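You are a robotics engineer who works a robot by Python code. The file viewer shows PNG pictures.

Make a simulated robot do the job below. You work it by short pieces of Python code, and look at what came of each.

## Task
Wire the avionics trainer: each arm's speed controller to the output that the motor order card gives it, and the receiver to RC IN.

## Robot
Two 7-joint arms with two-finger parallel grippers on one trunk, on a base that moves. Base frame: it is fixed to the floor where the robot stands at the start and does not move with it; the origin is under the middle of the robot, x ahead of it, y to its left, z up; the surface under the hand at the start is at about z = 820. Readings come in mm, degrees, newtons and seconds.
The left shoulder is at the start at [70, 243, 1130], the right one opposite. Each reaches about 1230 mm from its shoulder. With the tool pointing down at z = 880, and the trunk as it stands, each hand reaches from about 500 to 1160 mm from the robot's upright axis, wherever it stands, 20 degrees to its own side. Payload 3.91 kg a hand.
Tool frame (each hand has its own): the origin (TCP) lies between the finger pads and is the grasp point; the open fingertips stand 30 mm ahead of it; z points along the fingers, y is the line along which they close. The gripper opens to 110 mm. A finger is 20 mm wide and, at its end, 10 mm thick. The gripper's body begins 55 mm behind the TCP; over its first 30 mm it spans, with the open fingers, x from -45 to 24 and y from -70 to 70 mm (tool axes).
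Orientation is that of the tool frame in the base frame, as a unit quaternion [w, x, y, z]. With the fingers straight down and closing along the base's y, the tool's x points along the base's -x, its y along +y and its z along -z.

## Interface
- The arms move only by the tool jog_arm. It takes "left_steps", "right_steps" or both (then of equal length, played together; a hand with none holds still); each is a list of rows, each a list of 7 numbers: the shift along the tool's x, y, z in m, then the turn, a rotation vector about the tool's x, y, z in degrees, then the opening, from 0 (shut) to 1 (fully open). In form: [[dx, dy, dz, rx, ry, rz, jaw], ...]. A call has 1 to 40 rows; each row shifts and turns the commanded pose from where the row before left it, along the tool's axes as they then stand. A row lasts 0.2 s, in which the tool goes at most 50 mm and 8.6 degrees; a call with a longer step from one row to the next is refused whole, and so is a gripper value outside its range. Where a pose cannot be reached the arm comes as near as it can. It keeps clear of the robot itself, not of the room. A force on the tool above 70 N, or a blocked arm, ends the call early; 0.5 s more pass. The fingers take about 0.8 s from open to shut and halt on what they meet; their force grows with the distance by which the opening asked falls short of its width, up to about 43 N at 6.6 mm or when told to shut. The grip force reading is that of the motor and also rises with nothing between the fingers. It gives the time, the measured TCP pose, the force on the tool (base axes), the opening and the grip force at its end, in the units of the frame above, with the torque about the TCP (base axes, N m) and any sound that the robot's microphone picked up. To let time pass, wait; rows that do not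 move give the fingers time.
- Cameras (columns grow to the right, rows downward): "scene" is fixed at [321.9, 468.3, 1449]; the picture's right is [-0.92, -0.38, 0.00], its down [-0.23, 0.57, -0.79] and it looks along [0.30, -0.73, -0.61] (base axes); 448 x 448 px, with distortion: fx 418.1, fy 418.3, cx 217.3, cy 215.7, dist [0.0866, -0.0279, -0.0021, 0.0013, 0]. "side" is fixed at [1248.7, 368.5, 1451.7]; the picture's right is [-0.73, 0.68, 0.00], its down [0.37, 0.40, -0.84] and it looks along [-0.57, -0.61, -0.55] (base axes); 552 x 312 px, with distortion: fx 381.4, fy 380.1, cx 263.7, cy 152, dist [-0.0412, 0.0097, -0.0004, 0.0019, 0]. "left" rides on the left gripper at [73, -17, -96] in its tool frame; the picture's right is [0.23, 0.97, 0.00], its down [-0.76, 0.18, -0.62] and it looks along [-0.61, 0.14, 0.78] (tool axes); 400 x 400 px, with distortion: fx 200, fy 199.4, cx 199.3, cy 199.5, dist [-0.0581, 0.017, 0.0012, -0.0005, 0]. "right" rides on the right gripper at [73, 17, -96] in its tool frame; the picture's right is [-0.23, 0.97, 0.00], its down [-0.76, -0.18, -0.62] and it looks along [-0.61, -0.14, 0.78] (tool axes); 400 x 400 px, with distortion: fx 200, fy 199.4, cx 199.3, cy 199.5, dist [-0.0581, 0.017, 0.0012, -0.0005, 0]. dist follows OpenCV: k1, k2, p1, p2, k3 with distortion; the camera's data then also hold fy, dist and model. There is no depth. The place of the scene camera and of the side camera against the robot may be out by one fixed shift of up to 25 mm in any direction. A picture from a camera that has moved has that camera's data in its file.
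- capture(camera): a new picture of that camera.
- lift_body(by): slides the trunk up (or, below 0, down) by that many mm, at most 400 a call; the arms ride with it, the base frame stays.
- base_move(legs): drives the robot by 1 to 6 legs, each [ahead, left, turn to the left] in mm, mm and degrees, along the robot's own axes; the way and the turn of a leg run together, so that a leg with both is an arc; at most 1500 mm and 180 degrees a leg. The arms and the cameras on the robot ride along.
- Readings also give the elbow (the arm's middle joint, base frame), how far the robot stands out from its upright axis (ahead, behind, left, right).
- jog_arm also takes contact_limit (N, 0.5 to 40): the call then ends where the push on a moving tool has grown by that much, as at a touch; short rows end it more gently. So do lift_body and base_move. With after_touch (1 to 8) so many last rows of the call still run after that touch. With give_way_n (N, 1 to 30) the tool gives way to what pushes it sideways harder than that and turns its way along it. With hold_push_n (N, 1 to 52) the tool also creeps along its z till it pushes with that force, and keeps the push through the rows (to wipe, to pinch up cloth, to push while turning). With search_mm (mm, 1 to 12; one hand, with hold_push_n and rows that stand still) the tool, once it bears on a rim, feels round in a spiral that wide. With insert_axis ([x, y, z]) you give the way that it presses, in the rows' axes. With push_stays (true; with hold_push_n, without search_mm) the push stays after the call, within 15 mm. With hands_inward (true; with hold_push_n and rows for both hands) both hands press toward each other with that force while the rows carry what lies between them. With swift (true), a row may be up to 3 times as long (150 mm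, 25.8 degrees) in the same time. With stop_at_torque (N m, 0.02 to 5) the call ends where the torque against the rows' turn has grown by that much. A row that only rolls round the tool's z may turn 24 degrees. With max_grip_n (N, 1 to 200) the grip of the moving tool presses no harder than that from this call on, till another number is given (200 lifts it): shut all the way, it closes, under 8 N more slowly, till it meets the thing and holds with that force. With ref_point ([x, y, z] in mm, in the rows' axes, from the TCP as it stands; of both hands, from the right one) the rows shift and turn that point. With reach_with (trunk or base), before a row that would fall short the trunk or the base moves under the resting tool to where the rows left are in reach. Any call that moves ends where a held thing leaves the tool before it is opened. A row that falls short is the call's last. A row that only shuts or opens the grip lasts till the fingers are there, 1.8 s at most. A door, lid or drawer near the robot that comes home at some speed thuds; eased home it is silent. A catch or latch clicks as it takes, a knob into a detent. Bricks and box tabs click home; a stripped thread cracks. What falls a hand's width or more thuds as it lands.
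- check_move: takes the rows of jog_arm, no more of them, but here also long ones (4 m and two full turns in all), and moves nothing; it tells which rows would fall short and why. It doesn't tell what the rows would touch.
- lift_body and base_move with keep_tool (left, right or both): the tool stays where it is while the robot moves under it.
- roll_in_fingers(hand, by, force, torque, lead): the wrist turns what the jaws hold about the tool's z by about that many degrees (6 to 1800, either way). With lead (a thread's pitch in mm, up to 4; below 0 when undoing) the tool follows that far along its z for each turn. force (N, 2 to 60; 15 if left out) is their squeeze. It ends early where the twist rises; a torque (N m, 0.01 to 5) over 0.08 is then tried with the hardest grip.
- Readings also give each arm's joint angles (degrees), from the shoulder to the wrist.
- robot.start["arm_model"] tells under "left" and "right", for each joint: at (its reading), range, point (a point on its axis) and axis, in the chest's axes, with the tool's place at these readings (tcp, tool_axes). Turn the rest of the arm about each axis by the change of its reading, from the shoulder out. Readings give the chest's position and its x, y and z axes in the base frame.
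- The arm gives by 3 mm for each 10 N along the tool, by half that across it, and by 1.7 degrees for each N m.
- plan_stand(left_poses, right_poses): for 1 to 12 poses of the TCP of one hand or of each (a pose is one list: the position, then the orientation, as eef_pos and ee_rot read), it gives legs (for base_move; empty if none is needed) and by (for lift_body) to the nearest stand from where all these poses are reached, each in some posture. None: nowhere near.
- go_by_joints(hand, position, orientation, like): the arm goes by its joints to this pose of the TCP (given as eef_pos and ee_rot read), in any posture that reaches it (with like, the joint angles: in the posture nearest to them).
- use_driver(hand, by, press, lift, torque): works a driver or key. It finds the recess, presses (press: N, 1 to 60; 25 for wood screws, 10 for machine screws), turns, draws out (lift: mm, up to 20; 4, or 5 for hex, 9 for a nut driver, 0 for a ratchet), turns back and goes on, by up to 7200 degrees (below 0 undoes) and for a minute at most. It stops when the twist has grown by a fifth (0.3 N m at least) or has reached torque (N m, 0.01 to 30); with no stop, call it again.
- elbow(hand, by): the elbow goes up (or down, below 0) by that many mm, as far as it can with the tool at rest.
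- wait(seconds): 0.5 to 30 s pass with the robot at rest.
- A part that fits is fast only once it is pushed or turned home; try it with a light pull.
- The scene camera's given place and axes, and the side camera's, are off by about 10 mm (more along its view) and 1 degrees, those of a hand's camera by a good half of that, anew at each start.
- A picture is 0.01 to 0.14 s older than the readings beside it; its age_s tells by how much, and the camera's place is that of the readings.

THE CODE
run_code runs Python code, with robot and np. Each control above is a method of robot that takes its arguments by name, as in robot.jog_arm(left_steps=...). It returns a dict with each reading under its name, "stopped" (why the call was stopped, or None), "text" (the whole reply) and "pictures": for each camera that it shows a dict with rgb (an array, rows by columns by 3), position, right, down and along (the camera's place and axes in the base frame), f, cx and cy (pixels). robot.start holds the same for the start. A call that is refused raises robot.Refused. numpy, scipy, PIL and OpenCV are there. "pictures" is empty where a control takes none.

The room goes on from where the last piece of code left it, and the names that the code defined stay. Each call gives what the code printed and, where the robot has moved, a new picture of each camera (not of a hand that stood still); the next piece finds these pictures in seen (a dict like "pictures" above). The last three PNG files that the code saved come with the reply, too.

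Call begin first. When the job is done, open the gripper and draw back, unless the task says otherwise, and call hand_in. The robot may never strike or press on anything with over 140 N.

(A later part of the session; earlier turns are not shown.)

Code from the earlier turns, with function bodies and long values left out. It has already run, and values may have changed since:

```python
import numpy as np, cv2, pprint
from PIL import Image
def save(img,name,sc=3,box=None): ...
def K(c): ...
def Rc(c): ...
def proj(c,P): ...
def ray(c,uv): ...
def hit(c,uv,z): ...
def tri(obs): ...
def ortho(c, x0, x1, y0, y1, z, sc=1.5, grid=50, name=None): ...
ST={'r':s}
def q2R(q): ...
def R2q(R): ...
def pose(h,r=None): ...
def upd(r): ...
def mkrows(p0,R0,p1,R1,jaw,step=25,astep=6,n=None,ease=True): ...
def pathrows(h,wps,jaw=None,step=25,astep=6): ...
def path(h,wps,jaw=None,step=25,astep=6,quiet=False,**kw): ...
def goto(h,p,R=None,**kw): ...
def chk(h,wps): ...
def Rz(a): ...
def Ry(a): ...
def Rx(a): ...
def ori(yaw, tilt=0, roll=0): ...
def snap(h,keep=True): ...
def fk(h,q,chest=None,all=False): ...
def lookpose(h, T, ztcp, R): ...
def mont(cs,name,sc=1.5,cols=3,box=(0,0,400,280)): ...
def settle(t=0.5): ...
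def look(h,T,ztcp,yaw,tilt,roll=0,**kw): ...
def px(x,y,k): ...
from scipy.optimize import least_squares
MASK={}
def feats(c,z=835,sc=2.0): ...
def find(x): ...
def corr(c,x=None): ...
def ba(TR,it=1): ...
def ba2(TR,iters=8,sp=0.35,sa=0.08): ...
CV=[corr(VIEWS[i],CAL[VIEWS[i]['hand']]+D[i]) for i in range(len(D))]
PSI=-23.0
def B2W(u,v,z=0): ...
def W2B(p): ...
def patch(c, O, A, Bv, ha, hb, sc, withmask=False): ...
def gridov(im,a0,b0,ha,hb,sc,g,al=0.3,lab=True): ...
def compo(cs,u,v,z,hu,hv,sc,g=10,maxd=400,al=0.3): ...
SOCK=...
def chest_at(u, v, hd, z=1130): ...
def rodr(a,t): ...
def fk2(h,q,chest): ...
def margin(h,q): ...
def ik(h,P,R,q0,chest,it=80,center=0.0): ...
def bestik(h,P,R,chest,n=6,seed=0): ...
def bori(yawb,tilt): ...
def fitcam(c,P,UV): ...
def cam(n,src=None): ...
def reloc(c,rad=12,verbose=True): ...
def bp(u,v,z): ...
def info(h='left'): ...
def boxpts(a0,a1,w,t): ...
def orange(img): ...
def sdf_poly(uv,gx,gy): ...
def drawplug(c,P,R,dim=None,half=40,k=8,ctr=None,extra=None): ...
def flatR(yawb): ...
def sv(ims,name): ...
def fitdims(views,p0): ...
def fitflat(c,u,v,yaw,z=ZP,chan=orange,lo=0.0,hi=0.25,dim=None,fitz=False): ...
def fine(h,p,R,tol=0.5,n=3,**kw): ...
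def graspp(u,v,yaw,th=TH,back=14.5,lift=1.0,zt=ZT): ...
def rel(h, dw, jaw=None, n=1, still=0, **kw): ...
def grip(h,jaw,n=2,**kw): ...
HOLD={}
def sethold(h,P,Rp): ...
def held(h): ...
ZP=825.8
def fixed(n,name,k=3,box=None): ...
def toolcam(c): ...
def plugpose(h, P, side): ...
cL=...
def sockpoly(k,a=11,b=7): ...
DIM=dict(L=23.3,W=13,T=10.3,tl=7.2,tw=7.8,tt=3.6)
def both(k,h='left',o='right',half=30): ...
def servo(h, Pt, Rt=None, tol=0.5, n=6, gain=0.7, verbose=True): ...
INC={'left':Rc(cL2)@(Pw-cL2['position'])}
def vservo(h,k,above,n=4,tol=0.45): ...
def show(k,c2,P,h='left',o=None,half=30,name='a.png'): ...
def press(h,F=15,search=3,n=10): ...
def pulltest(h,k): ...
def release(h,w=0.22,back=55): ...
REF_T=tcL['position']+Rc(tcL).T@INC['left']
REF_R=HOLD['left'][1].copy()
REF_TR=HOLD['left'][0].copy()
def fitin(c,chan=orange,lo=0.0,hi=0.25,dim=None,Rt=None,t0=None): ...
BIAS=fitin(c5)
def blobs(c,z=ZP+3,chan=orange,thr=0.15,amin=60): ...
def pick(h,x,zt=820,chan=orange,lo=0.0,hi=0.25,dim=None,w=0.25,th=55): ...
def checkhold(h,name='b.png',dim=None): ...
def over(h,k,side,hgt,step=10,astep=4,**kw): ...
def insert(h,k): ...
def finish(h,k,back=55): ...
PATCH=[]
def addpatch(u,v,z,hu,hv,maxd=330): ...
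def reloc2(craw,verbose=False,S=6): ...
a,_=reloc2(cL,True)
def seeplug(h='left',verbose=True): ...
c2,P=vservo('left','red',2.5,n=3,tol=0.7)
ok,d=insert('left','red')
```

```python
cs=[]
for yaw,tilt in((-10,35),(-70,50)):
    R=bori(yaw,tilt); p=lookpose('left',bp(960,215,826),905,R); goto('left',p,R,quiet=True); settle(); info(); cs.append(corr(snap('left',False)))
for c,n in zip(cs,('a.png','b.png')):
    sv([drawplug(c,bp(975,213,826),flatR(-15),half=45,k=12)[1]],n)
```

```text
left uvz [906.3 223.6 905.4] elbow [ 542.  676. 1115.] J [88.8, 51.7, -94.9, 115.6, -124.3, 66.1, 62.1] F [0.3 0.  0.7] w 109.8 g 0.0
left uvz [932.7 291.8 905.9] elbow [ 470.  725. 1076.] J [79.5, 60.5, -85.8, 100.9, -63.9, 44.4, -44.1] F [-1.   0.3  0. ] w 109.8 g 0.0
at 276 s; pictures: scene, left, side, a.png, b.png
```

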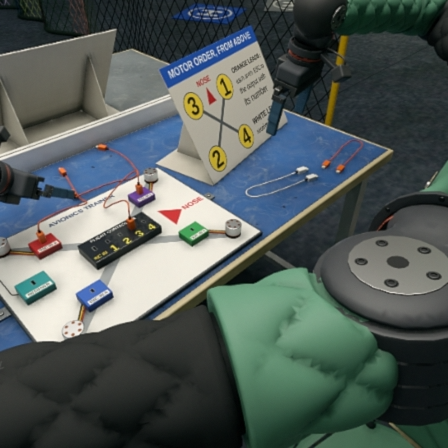

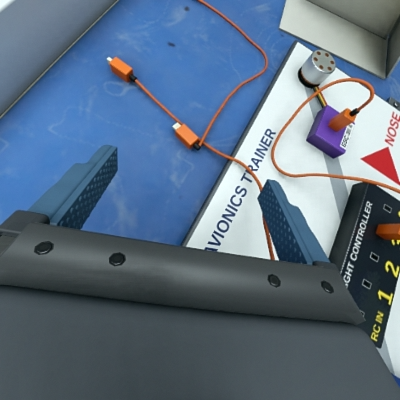

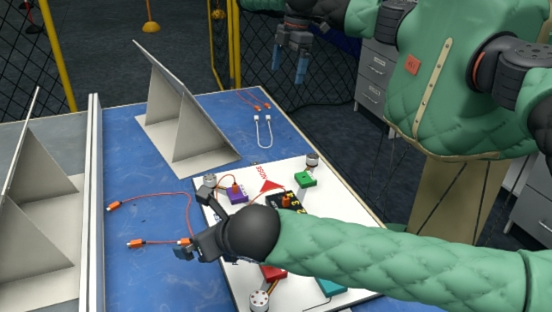

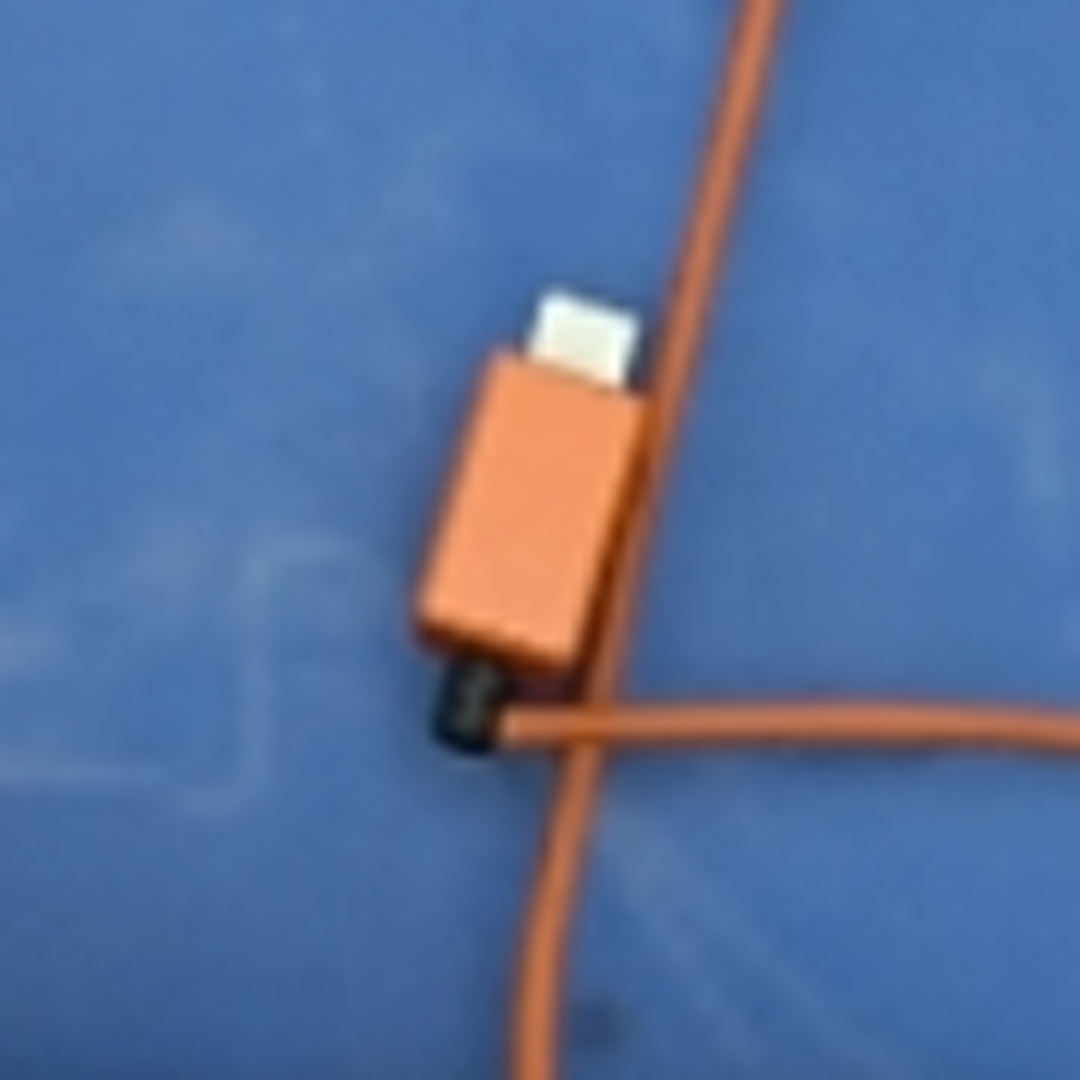

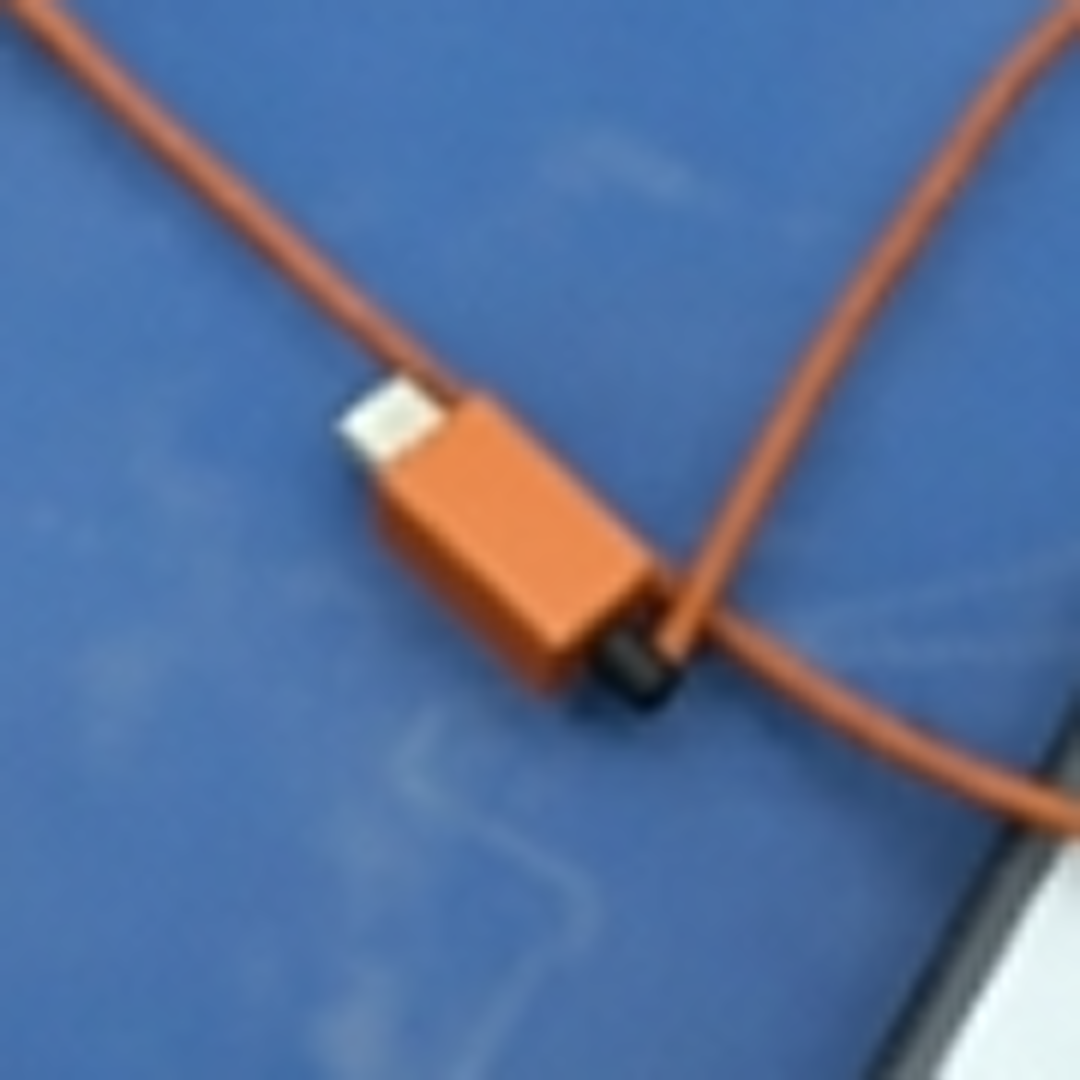

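```python
from scipy.ndimage import map_coordinates
def cropxy(c,P,Rp,half,k,x,y):
    u0=proj(c,P-Rp[:,0]*8)[0]; return (int(u0[0])-half+(x+0.5)/k-0.5,int(u0[1])-half+(y+0.5)/k-0.5)
O1=cv2.GaussianBlur(orange(cs[1]['rgb']),(0,0),0.7)
for x_,y_ in((737,100),(700,250),(675,350),(575,800),(545,900),(800,722),(1000,728)):
    uv=cropxy(cs[0],bp(975,213,826),flatR(-15),45,12,x_,y_); zs=np.arange(816,840,0.25); Ps=np.array([hit(cs[0],uv,z) for z in zs]); q=proj(cs[1],Ps)
    o=map_coordinates(O1,[q[:,1],q[:,0]],order=1); print(np.round(W2B(Ps[o.argmax()]),1),round(o.max(),2))
for nm,a,b in(('frontL',(495,350),(378,470)),('frontR',(645,398),(483,395)),('rearL',(418,610),(553,648)),('rearR',(575,652),(652,567))):
    P,er=tri([(cs[0],cropxy(cs[0],bp(975,213,826),flatR(-15),45,12,*a)),(cs[1],cropxy(cs[1],bp(975,213,826),flatR(-15),45,12,*b))]); print(nm,np.round(W2B(P),1),er)
```

```text
[1007.7  199.4  822.8] 0.23
[994.4 202.4 823.2] 0.2
[986.1 204.3 822. ] 0.22
[946.5 212.6 825. ] 0.3
[937.3 215.5 830. ] 0.27
[955.1 191.8 818.8] 0.29
[956.  172.7 816. ] 0.23
frontL [982.1 220.6 833. ] [array([ 0.1, -0.6]), array([0.4, 0.4])]
frontR [978.7 208.2 832.3] [array([ 0. , -0.2]), array([0.1, 0.1])]
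rearL [960.7 226.5 832.6] [array([ 0.1, -0.5]), array([0.3, 0.3])]
rearR [957.8 213.5 830.9] [array([ 0., -0.]), array([0., 0.])]
at 276 s; pictures: none, as the robot has not moved
```

```python
goto('left',bp(950,250,930),bori(-50,20),jaw=0.24,quiet=True)
R=bori(-15,0)
goto('left',bp(972,216.6,880),R,step=12,quiet=True); settle()
goto('left',bp(972,216.6,866),R,step=4,quiet=True); settle(); info()
c=corr(snap('left',False)); x=fitflat(c,980.4,214.4,-15); print(x)
tc=toolcam(c); Pt=tc['position']+Rc(tc).T@Rc(c)@(bp(x[0],x[1],ZP)-c['position']); print('plug in tool',Pt)
pp,RR=pose('left'); d=W2B(RR@(Pt-[9,0.7,0])); print(d)
r=rel('left',(d[0],d[1],856-pp[2]),n=8,contact_limit=3); settle(); info()
c=corr(snap('left',False)); im0=drawplug(c,bp(x[0],x[1],ZP),flatR(x[2]),half=45)[1]
grip('left',0.17); grip('left',0.0,3); settle(); info()
c=corr(snap('left',False)); sv([im0,drawplug(c,bp(x[0],x[1],ZP),flatR(x[2]),half=45)[1]],'a.png')
if ST['r']['left_gripper_width']>10:
    rel('left',(0,0,22),n=6,contact_limit=4); settle(); info()
    fixed('side','b.png',5,(80,130,330,312)); save(snap('left',False)['rgb'],'c.png')
```

```text
left uvz [970.5 216.6 866.3] elbow [ 627.  573. 1169.] J [97.2, 37.6, -106.8, 90.0, -84.5, 77.1, 35.9] F [-0.  -0.2  0.3] w 26.9 g 0.0
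[977.48921573 212.3006504  -20.87797884]
plug in tool [ 7.9722566   3.94263358 39.88302649]
[ -1.75567583  -2.9346889  -39.88147357]
left uvz [969.9 214.6 856.7] elbow [ 628.  569. 1162.] J [96.5, 37.4, -107.0, 90.1, -85.1, 76.5, 36.2] F [-0.2  0.1 -0.1] w 26.9 g 0.0
left uvz [969.7 214.3 856.5] elbow [ 625.  575. 1164.] J [96.6, 37.3, -107.1, 90.2, -85.4, 76.6, 36.5] F [ 0.1  0.2 -0.1] w 12.9 g 43.3
left uvz [969.5 214.1 876.9] elbow [ 626.  574. 1170.] J [97.8, 37.6, -106.4, 90.5, -84.6, 78.0, 36.5] F [-0.3  0.4  0.9] w 12.9 g 43.1
at 290 s; pictures: scene, left, side, a.png, b.png, c.png
```

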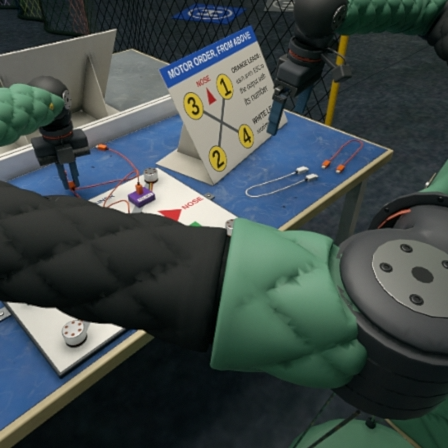

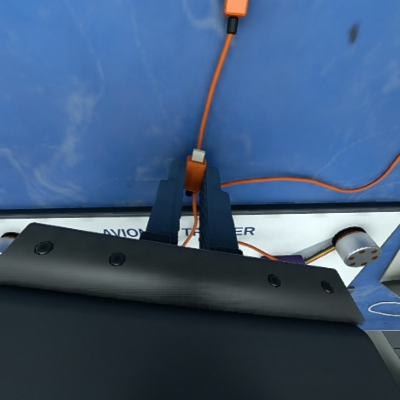

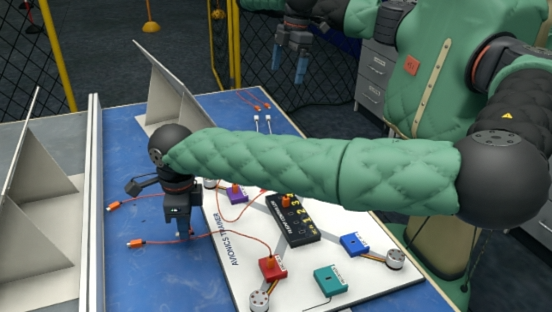

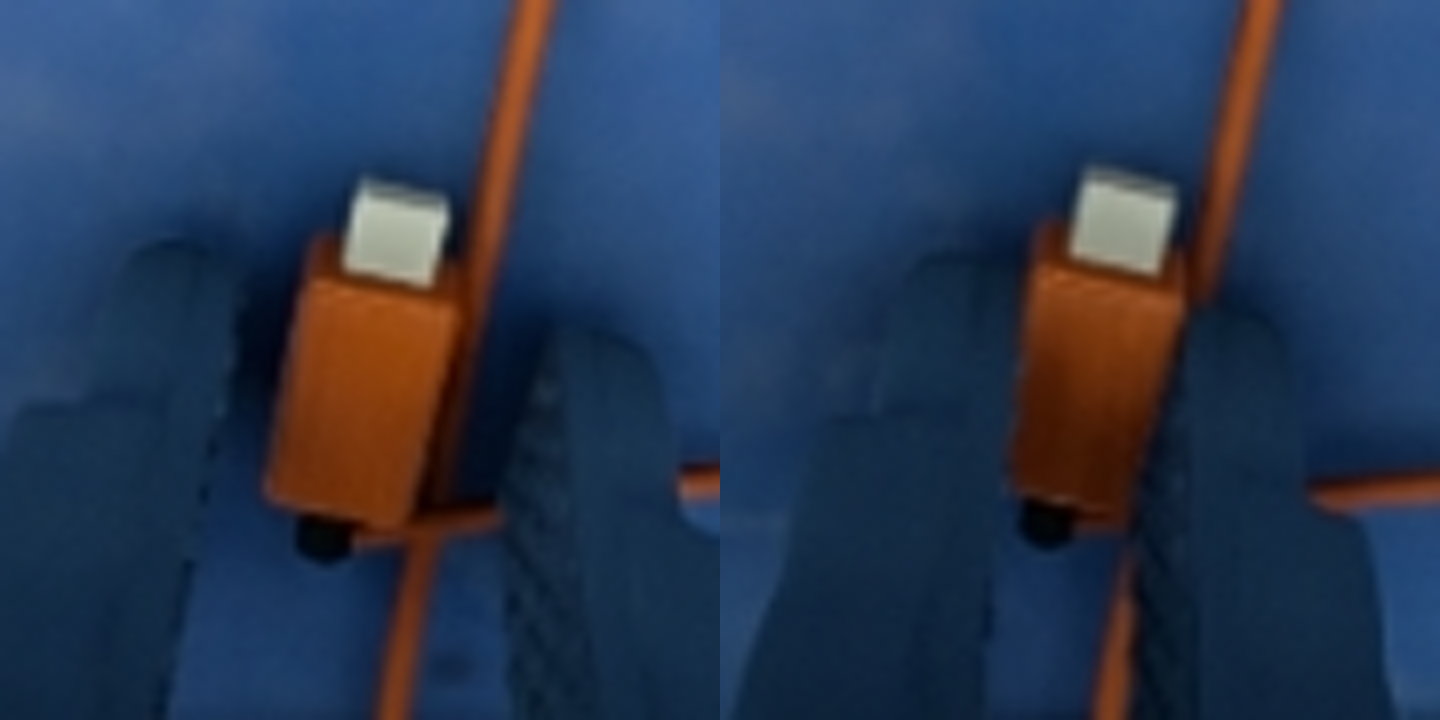

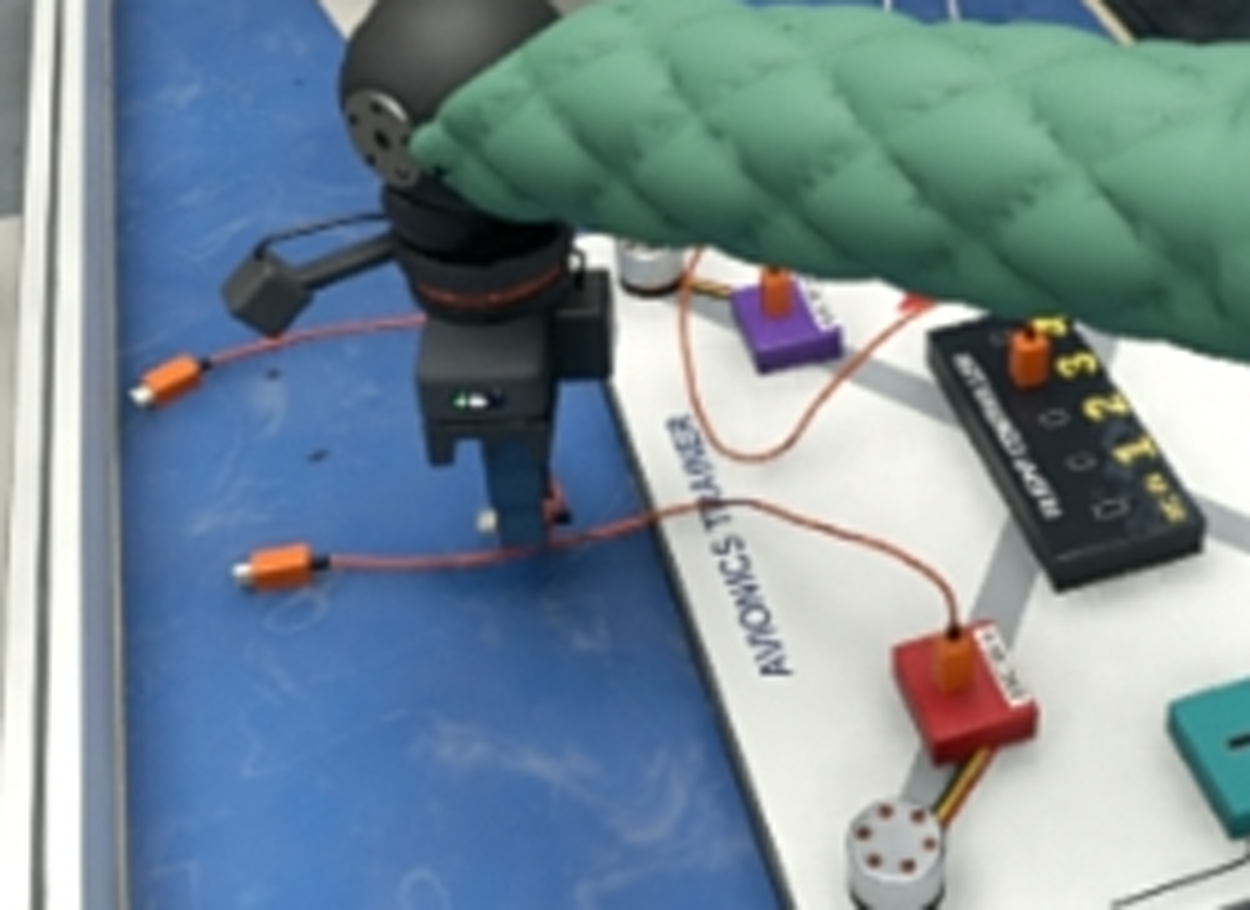

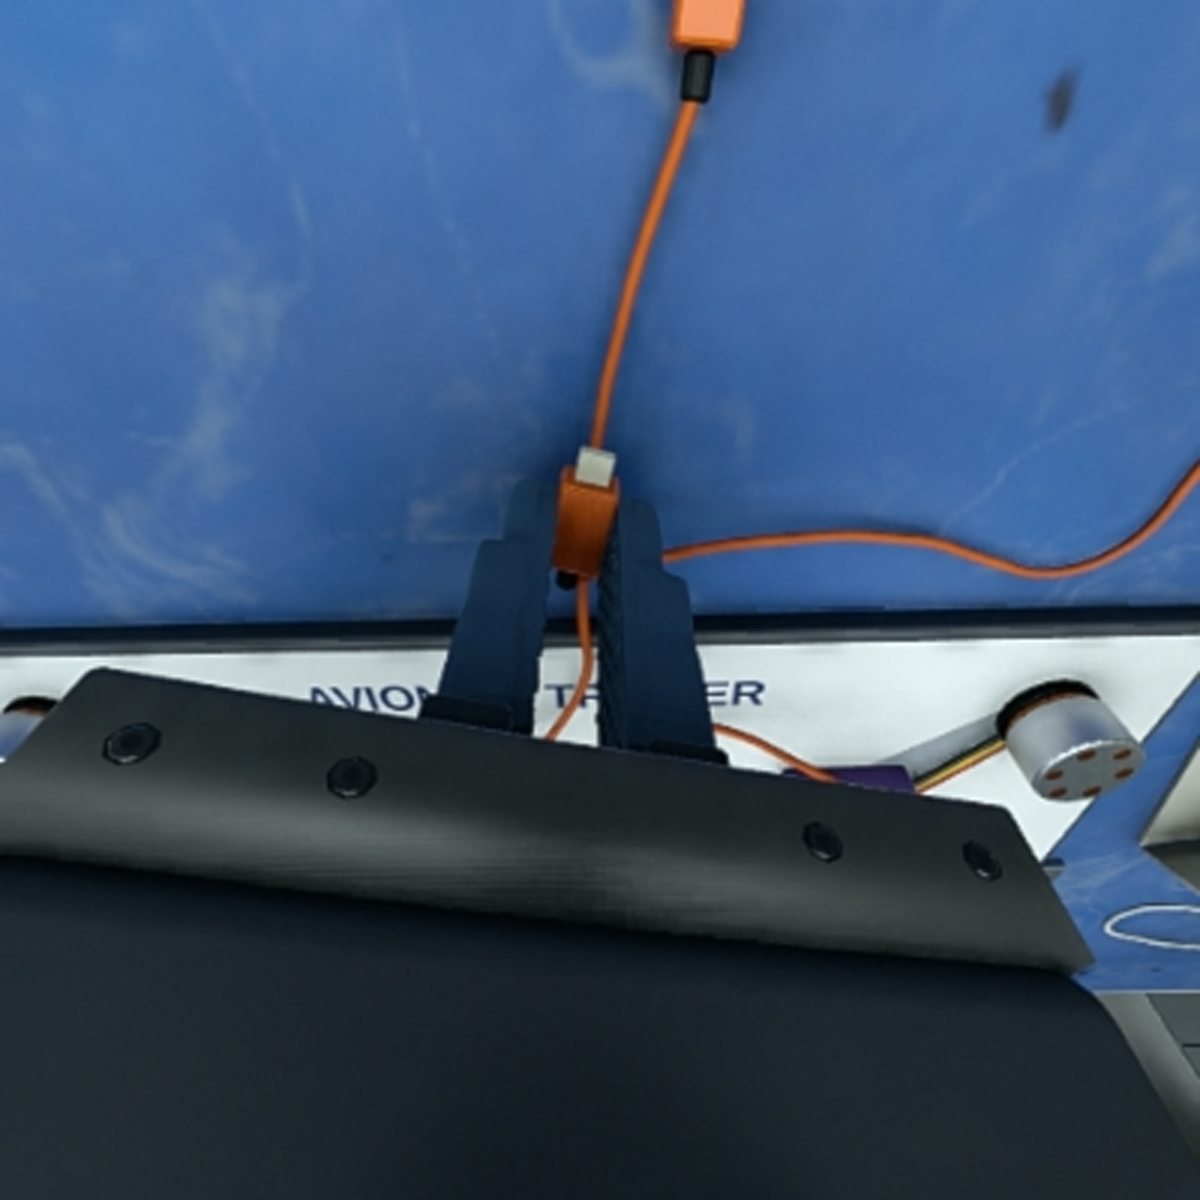

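```python
R=bori(-15,0)
goto('left',bp(1010,150,885),R,step=6,quiet=True)
goto('left',bp(1075,118,870),R,step=6,quiet=True); settle(); info()
r=rel('left',(0,0,-20),n=20,contact_limit=2.5); info()
grip('left',0.24,3); rel('left',(0,0,45),n=6); settle()
goto('left',bp(1030,170,910),bori(-8,40),quiet=True); settle(); info()
c=corr(snap('left',False)); save(c['rgb'],'c.png')
fixed('side','b.png',5,(80,130,330,312));
```

```text
left uvz [1074.   117.8  869.5] elbow [ 689.  445. 1154.] J [94.3, 22.3, -104.3, 68.8, -82.2, 79.0, 30.8] F [ 0.8 -0.8 -0.3] w 12.8 g 42.7
STOPPED: stopped in row 18 (left hand): the force on the tool changed by as much as was asked; the commanded pose now lies on the row's line, as far along as the tool got
left uvz [1075.1  117.3  854.6] elbow [ 689.  442. 1149.] J [93.4, 22.1, -104.5, 68.5, -82.7, 78.2, 30.7] F [ 0.2 -0.   0.5] w 12.8 g 42.3
left uvz [1031.1  168.7  910.9] elbow [ 618.  584. 1175.] J [98.4, 38.8, -107.5, 99.1, -122.8, 55.5, 66.9] F [-0.4  0.2 -0.4] w 26.7 g 0.1
at 306 s; pictures: scene, left, side, c.png, b.png
```

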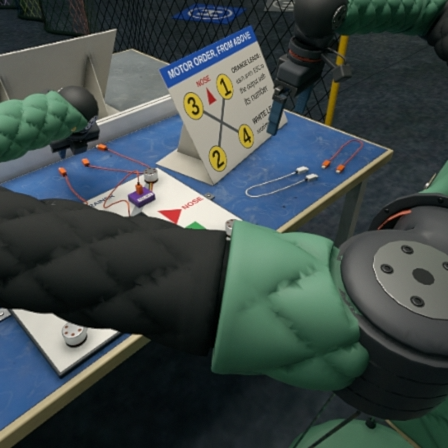

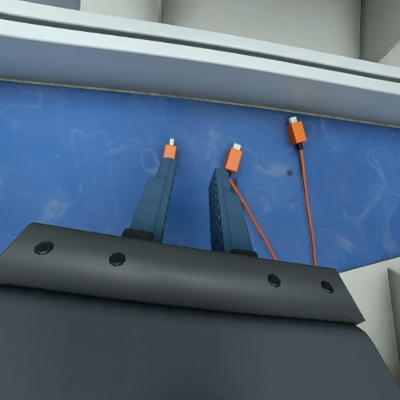

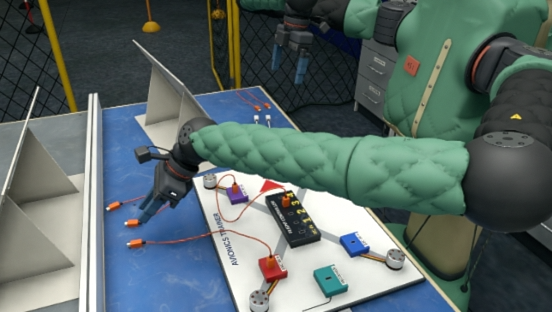

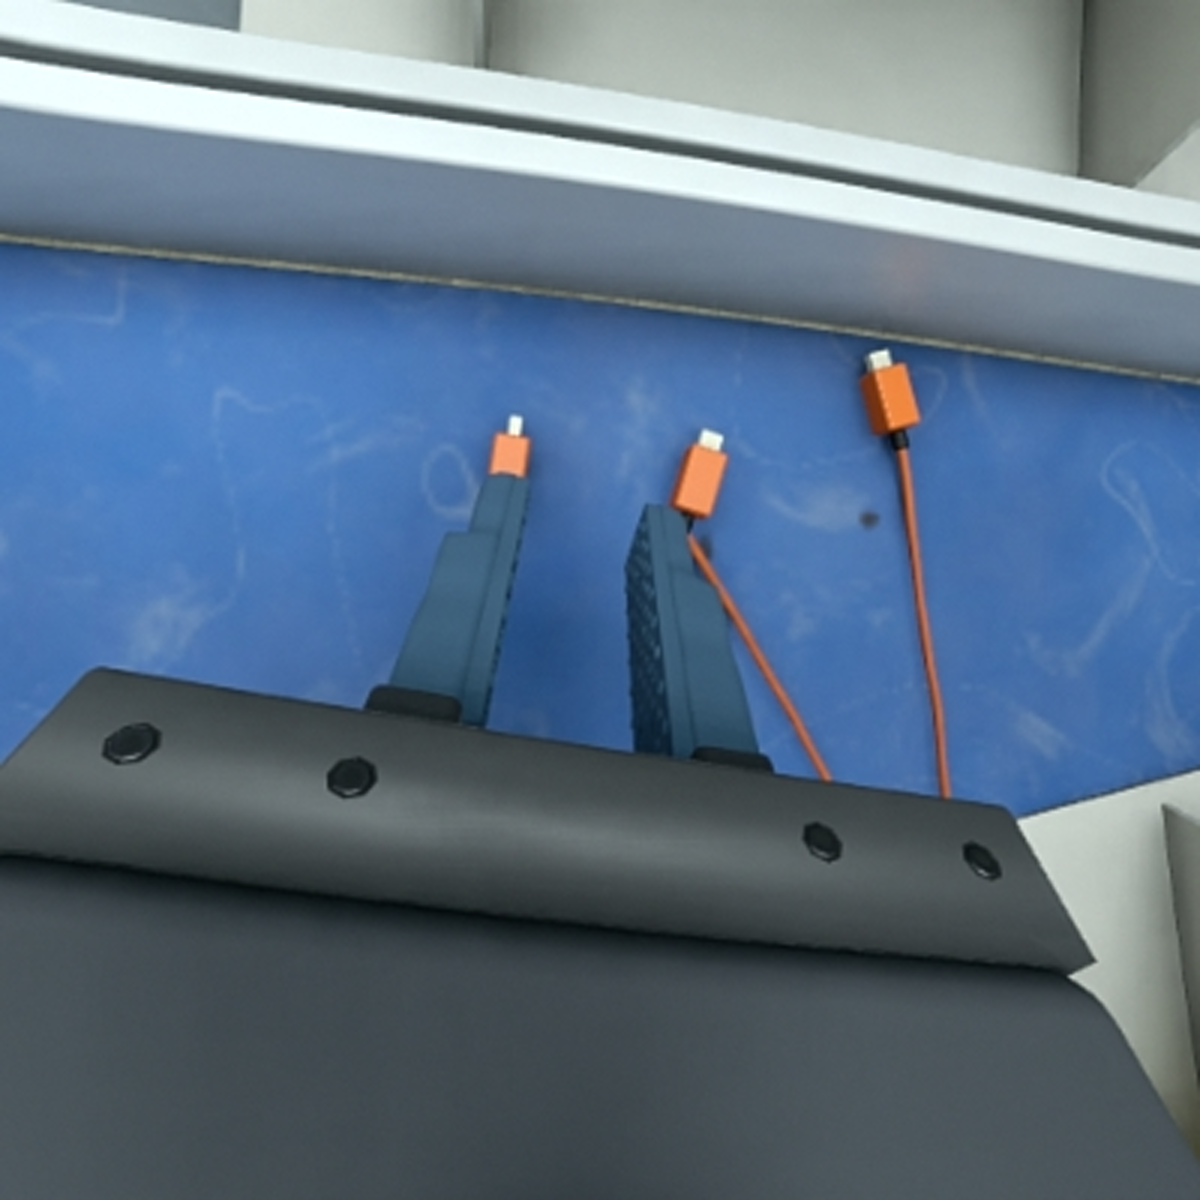

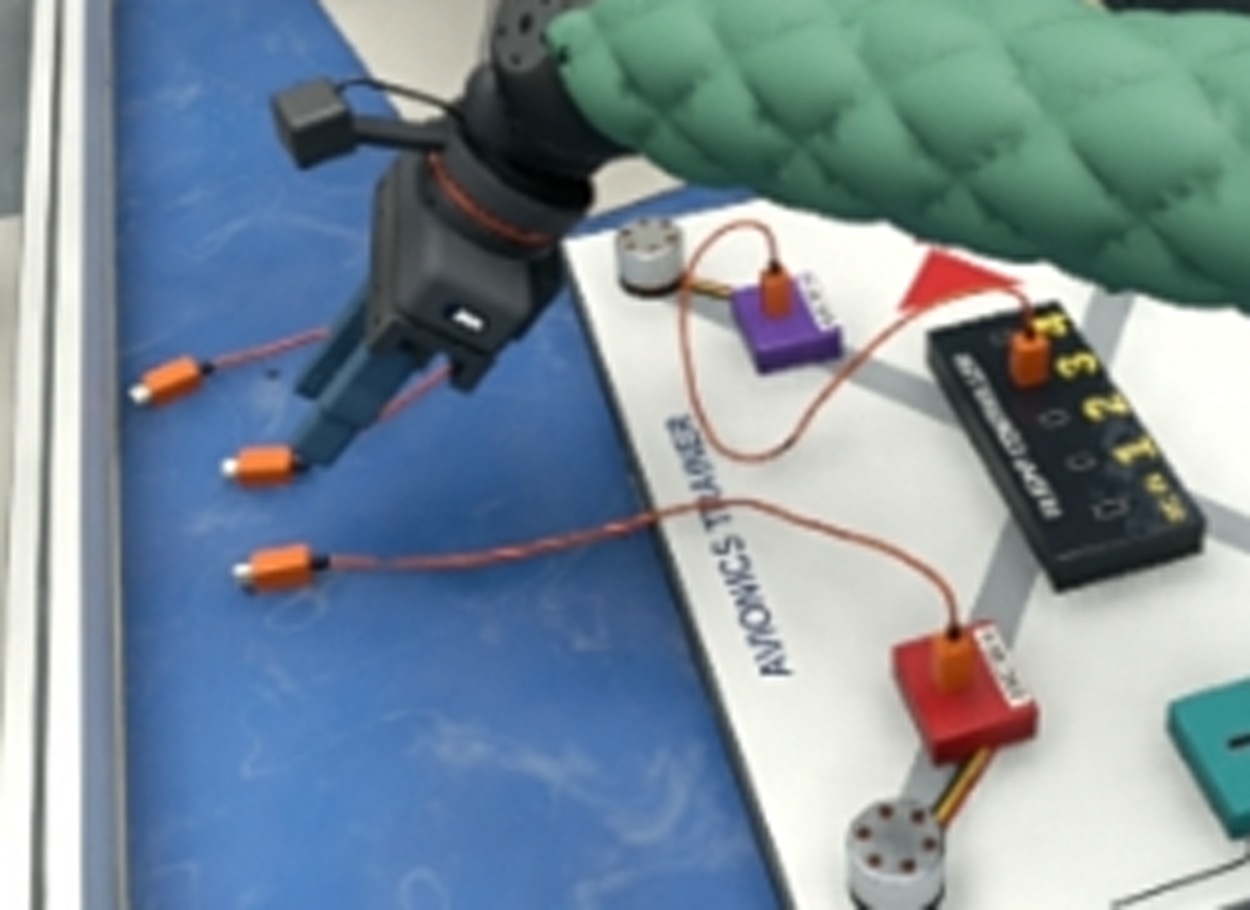

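```python
DIME=dict(L=23.3,W=10.6,T=13,tl=7.2,tw=3.6,tt=7.8)
UPT=np.array([np.sin(np.radians(55)),0,-np.cos(np.radians(55))])
CUR={}
def pick(h,x,zt=820,chan=orange,lo=0.0,hi=0.25,dim=None,w=0.25,th=55,bias=None):
    dim=dim or DIM; dT=(dim['T']-10.3)/2; zp=zt+5.8+dT; T0=REF_T+UPT*dT; bias=BIAS if bias is None else bias
    p,R=graspp(x[0],x[1],x[2],th=th,back=15.5,lift=14,zt=zt)
    r=goto(h,p,R,step=8,jaw=w,contact_limit=6,quiet=True); settle()
    if r['stopped']: info(h); return None
    craw=snap(h,False); c=corr(craw); x=fitflat(c,*x,z=zp,chan=chan,lo=lo,hi=hi,dim=dim); print('fit',np.round(x,1))
    tc=toolcam(craw); Pt=tc['position']+Rc(tc).T@Rc(c)@(bp(x[0],x[1],zp)-c['position'])
    pp,RR=pose(h); d=W2B(RR@(Pt-(T0+REF_R[:,0]*bias[0]+[0,bias[1]*0.5,0]))); print('to go',np.round(d,1))
    im0=drawplug(c,bp(x[0],x[1],zp),flatR(x[2]),dim,half=35)[0]
    if np.linalg.norm(d[:2])>6: sv([im0],'a.png'); return None
    R=bori(x[2],th)
    goto(h,pp+B2W(d[0],d[1],-5),R,step=3,quiet=True)
    r=rel(h,(0,0,-14),n=14,contact_limit=3)
    pp,RR=pose(h); zc=(pp+RR@np.array([-10,0,30.]))[2]; print('corner z',round(zc,1))
    if abs(zc-zt)>3: sv([im0],'a.png'); info(h); return None
    rel(h,(0,0,0.8),still=1); grip(h,(dim['W']+5.5)/110); grip(h,0.0,3); settle(); info(h)
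    c5=snap(h,False); f=fitin(c5,chan,lo,hi,dim,t0=T0); print('in hand',np.round(f-bias,1))
    sh=REF_R[:,0]*(f[0]-bias[0])+UPT*dT
    HOLD[h]=(REF_TR+sh,REF_R.copy()); tc=toolcam(c5); INC[h]=Rc(tc)@(REF_T+sh+[0,0,0]-tc['position']); CUR['dim']=dim
    sv([im0,drawplug(tc,REF_T+sh,REF_R,dim,half=35)[0]],'a.png')
    return c5
def plugpose(h,P,yawb):
    t,Rt=HOLD[h]; R0=bori(yawb,-35); y=R0@Rt[:,1]; a=np.array([0,0,-1.])
    R=np.stack([a,y,np.cross(a,y)],1)@Rt.T
    return P-R@t,R
def show(k,c2,P,h='left',o=None,half=30,name='a.png'):
    Rp=held(h)[1]; sv(drawplug(c2,P,Rp,CUR.get('dim'),half=half,k=10,extra=[sockpoly(k)],ctr=proj(c2,P)[0]),name)
p,R=graspp(1085,183.5,-6,lift=45); goto('left',p,R,quiet=True,jaw=0.24); settle(); info()
c=corr(snap('left',False)); x=fitflat(c,1085,183.5,-6,z=827,dim=DIME); print(x)
sv(drawplug(c,bp(x[0],x[1],827),flatR(x[2]),DIME,half=35),'b.png')
c5b=pick('left',x,dim=DIME,w=0.23)
```

```text
left uvz [1051.2  187.4  889.6] elbow [ 611.  598. 1133.] J [91.8, 41.1, -106.1, 100.2, -149.0, 51.0, 81.6] F [ 0.4 -0.  -0.4] w 26.7 g 0.0
[1085.0511033   184.71088932   -4.96080034]
fit [1085.9  185.1   -3.8]
to go [  1.4   0.8 -12. ]
STOPPED: stopped in row 11 (left hand): the force on the tool changed by as much as was asked; the commanded pose now lies on the row's line, as far along as the tool got
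corner z 820.3
left uvz [1052.1  188.8  847.1] elbow [ 615.  592. 1106.] J [89.5, 40.0, -106.5, 99.0, -152.5, 52.9, 85.3] F [-0.9 -0.9  1.1] w 11.0 g 42.8
in hand [ 0.3 -0.2]
at 316 s; pictures: scene, left, side, b.png, a.png
```

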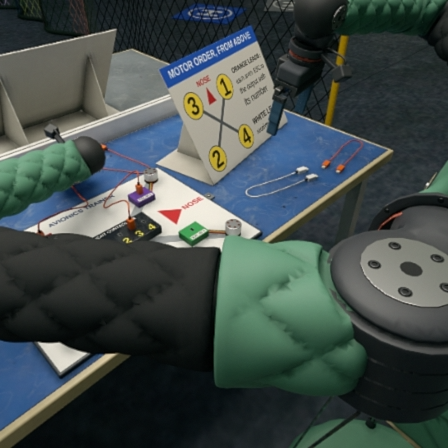

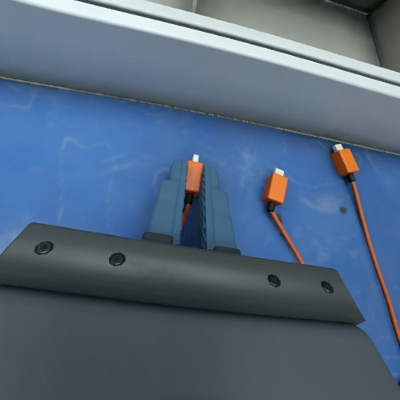

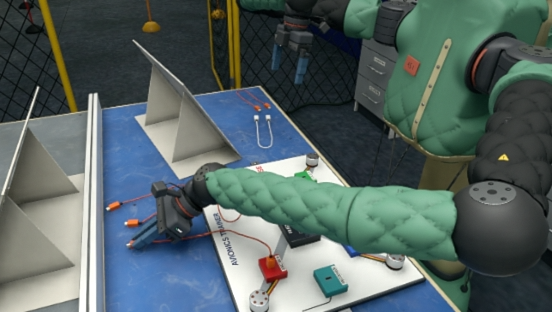

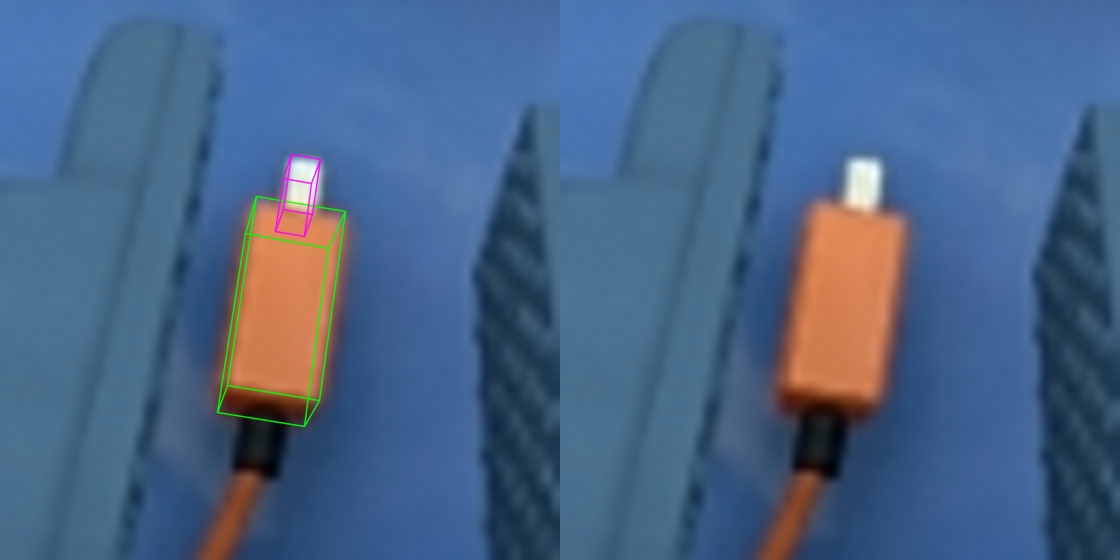

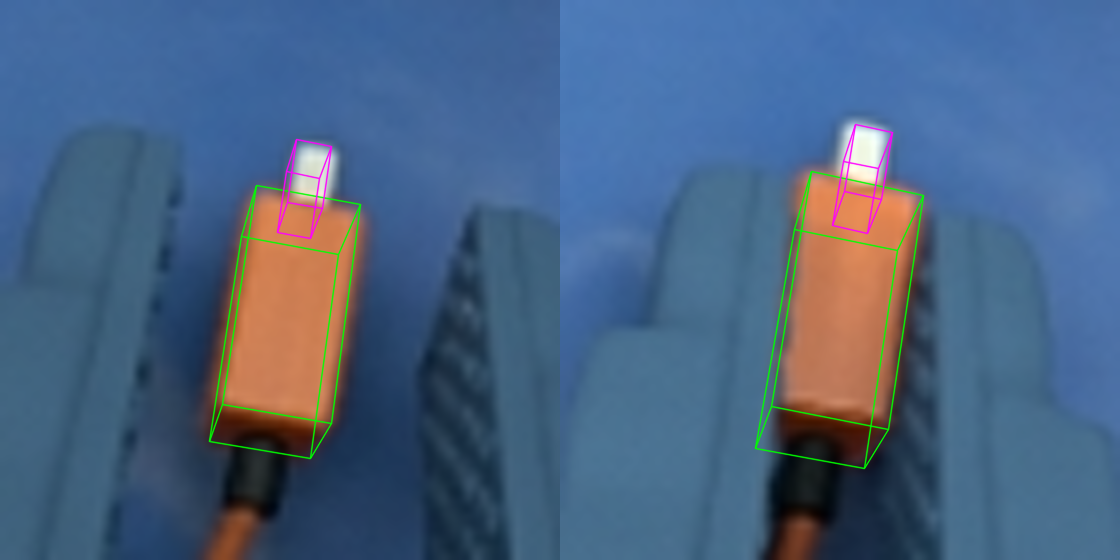

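```python
p2,R2=plugpose('left',bp(*SOCK['2'])+[0,0,DIM['tl']+70],180)
wps=[(bp(1025,205,900),bori(-5,50)),(bp(960,230,960),bori(-30,0)),(bp(840,215,980),bori(-90,-20)),(bp(770,220,975),bori(-140,-30)),(p2,R2)]
r=chk('left',wps+[(p2-[0,0,75],R2)])
if 'every row' in r['text']:
    path('left',wps,step=8,astep=4); settle(); info()
    fixed('side','b.png',5,(130,130,380,312)); save(snap('left',False)['rgb'],'c.png')
```

```text
every row is in reach
left at [751.8 -60.8 963.6] err [ 0.5  1.5 -1.5] aerr [-0.2  0.  -0. ] F [0.2, 1.3, -0.5] w 11.0 J [117.6, 55.9, -122.1, 140.5, -124.6, 70.2, -87.7]
left uvz [715.9 237.8 963.7] elbow [ 476.  703. 1266.] J [117.6, 55.9, -122.0, 140.5, -124.5, 70.2, -87.7] F [-0.3  0.4 -0.1] w 11.0 g 42.8
at 330 s; pictures: scene, left, side, b.png, c.png
```

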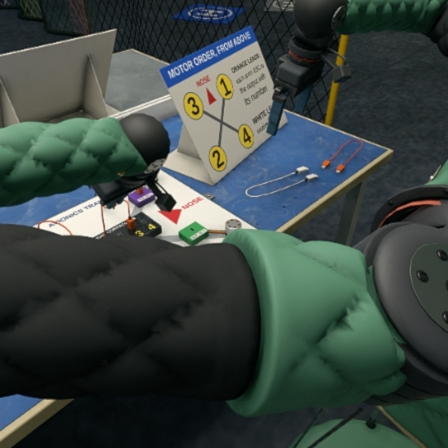

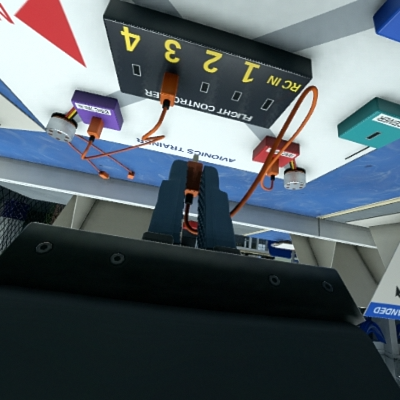

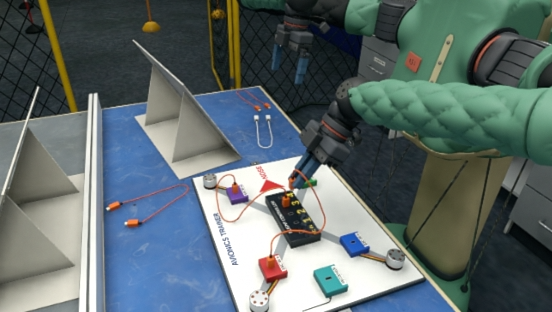

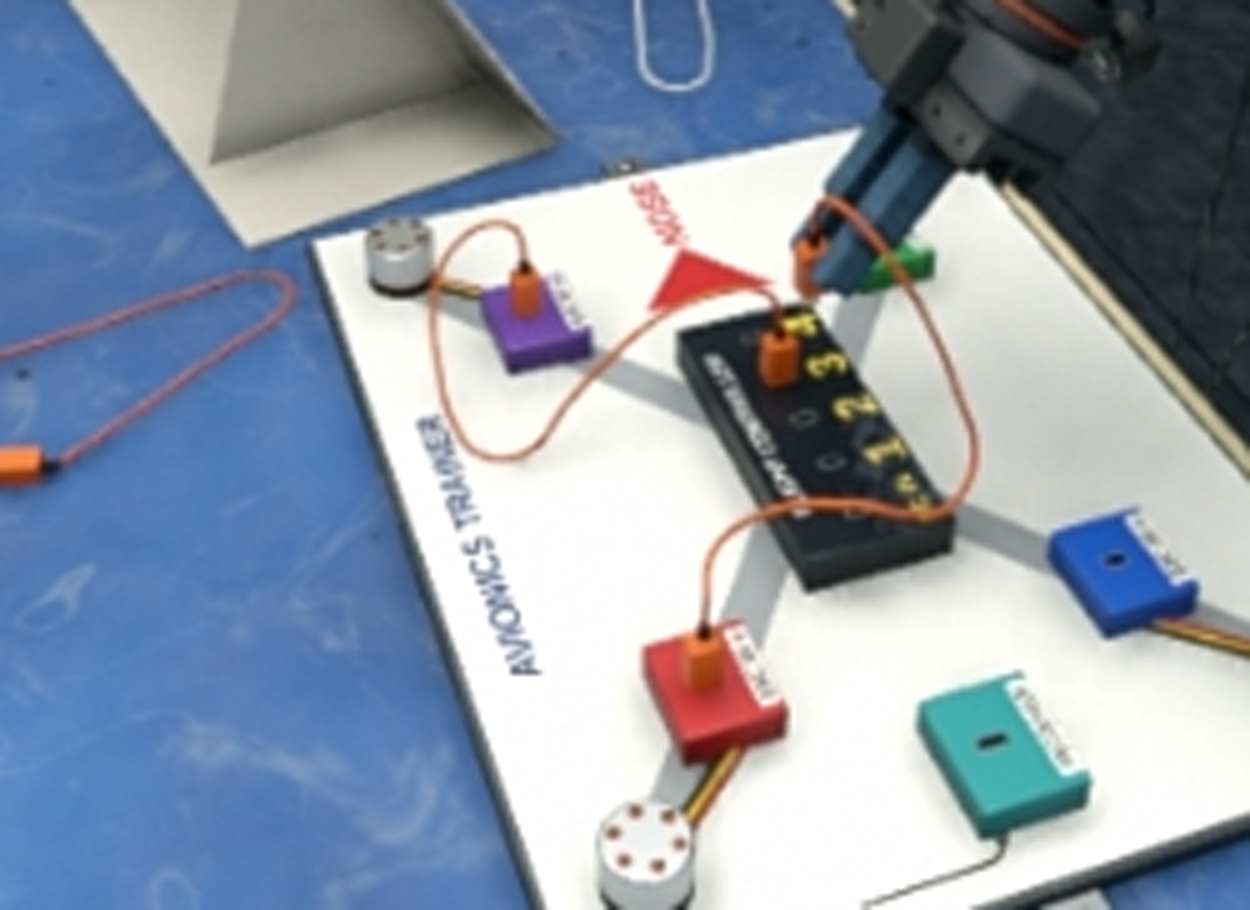

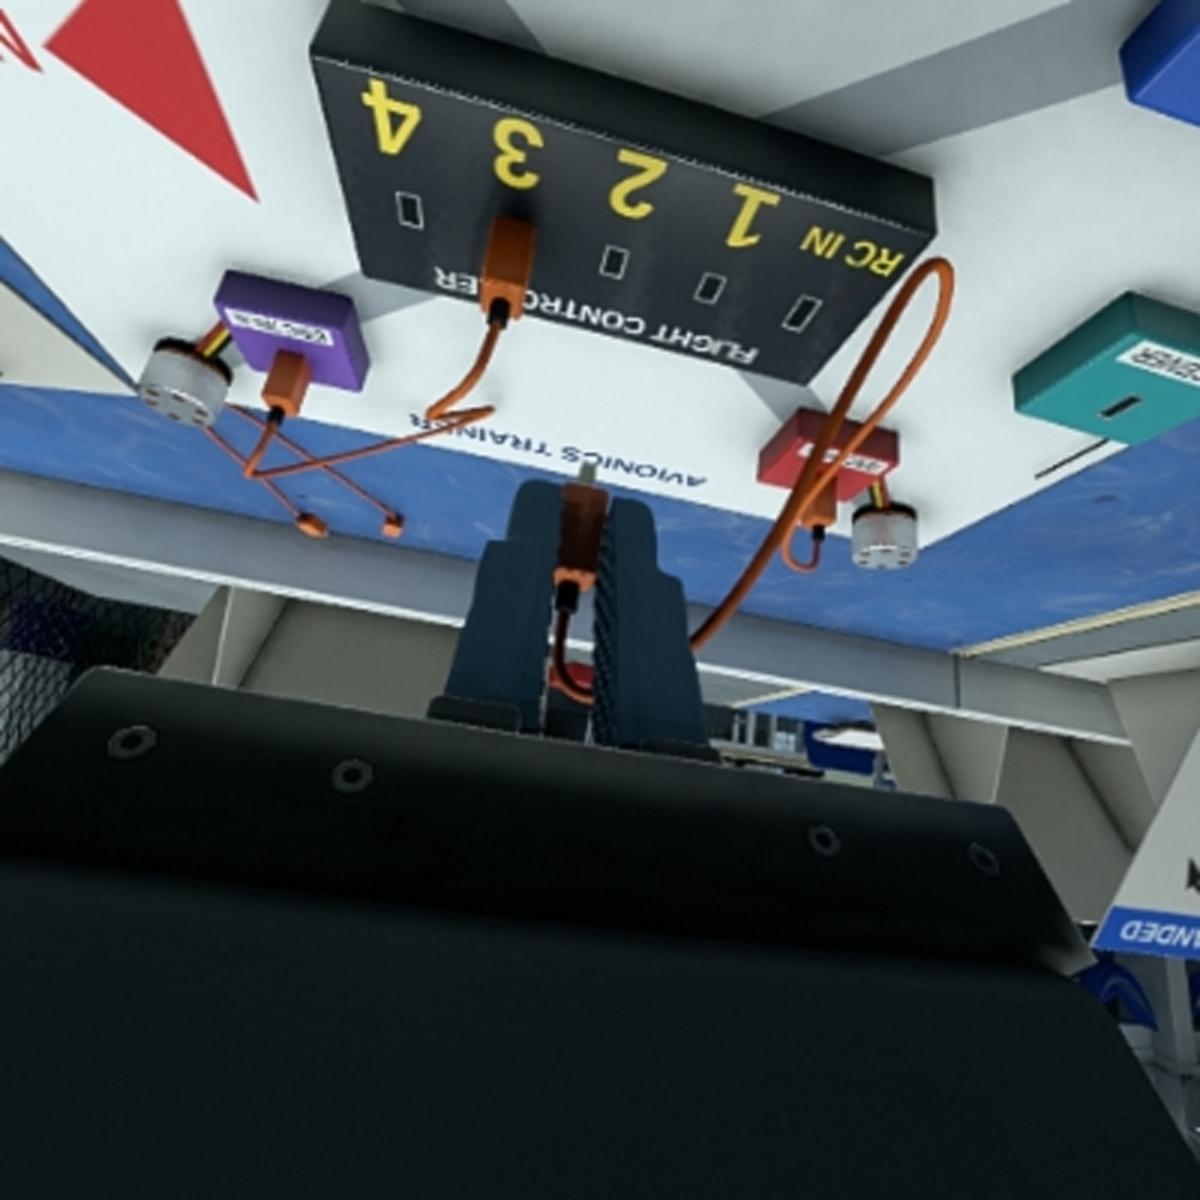

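```python
r=path('left',[(bp(880,245,950),R2),(bp(1010,250,895),R2)],step=8,contact_limit=3,quiet=True); settle(); info()
fixed('side','a.png',5,(100,130,350,312))
r=path('left',[(bp(930,240,885),R2),(bp(860,238,935),R2),(p2-[0,0,25],R2)],step=8,quiet=True); settle(); info()
fixed('side','b.png',5,(130,130,380,312)); save(snap('left',False)['rgb'],'c.png')
```

```text
left uvz [1012.4  248.2  894. ] elbow [ 590.  604. 1238.] J [107.4, 41.4, -121.9, 101.0, -117.6, 51.5, -106.2] F [-0.2  0.7  0.4] w 11.0 g 43.0
left uvz [714.5 237.3 940. ] elbow [ 484.  704. 1252.] J [114.7, 55.7, -122.4, 140.6, -128.0, 70.3, -86.2] F [0.2 0.2 0.8] w 11.0 g 43.0
at 353 s; pictures: scene, left, side, a.png, b.png, c.png
```

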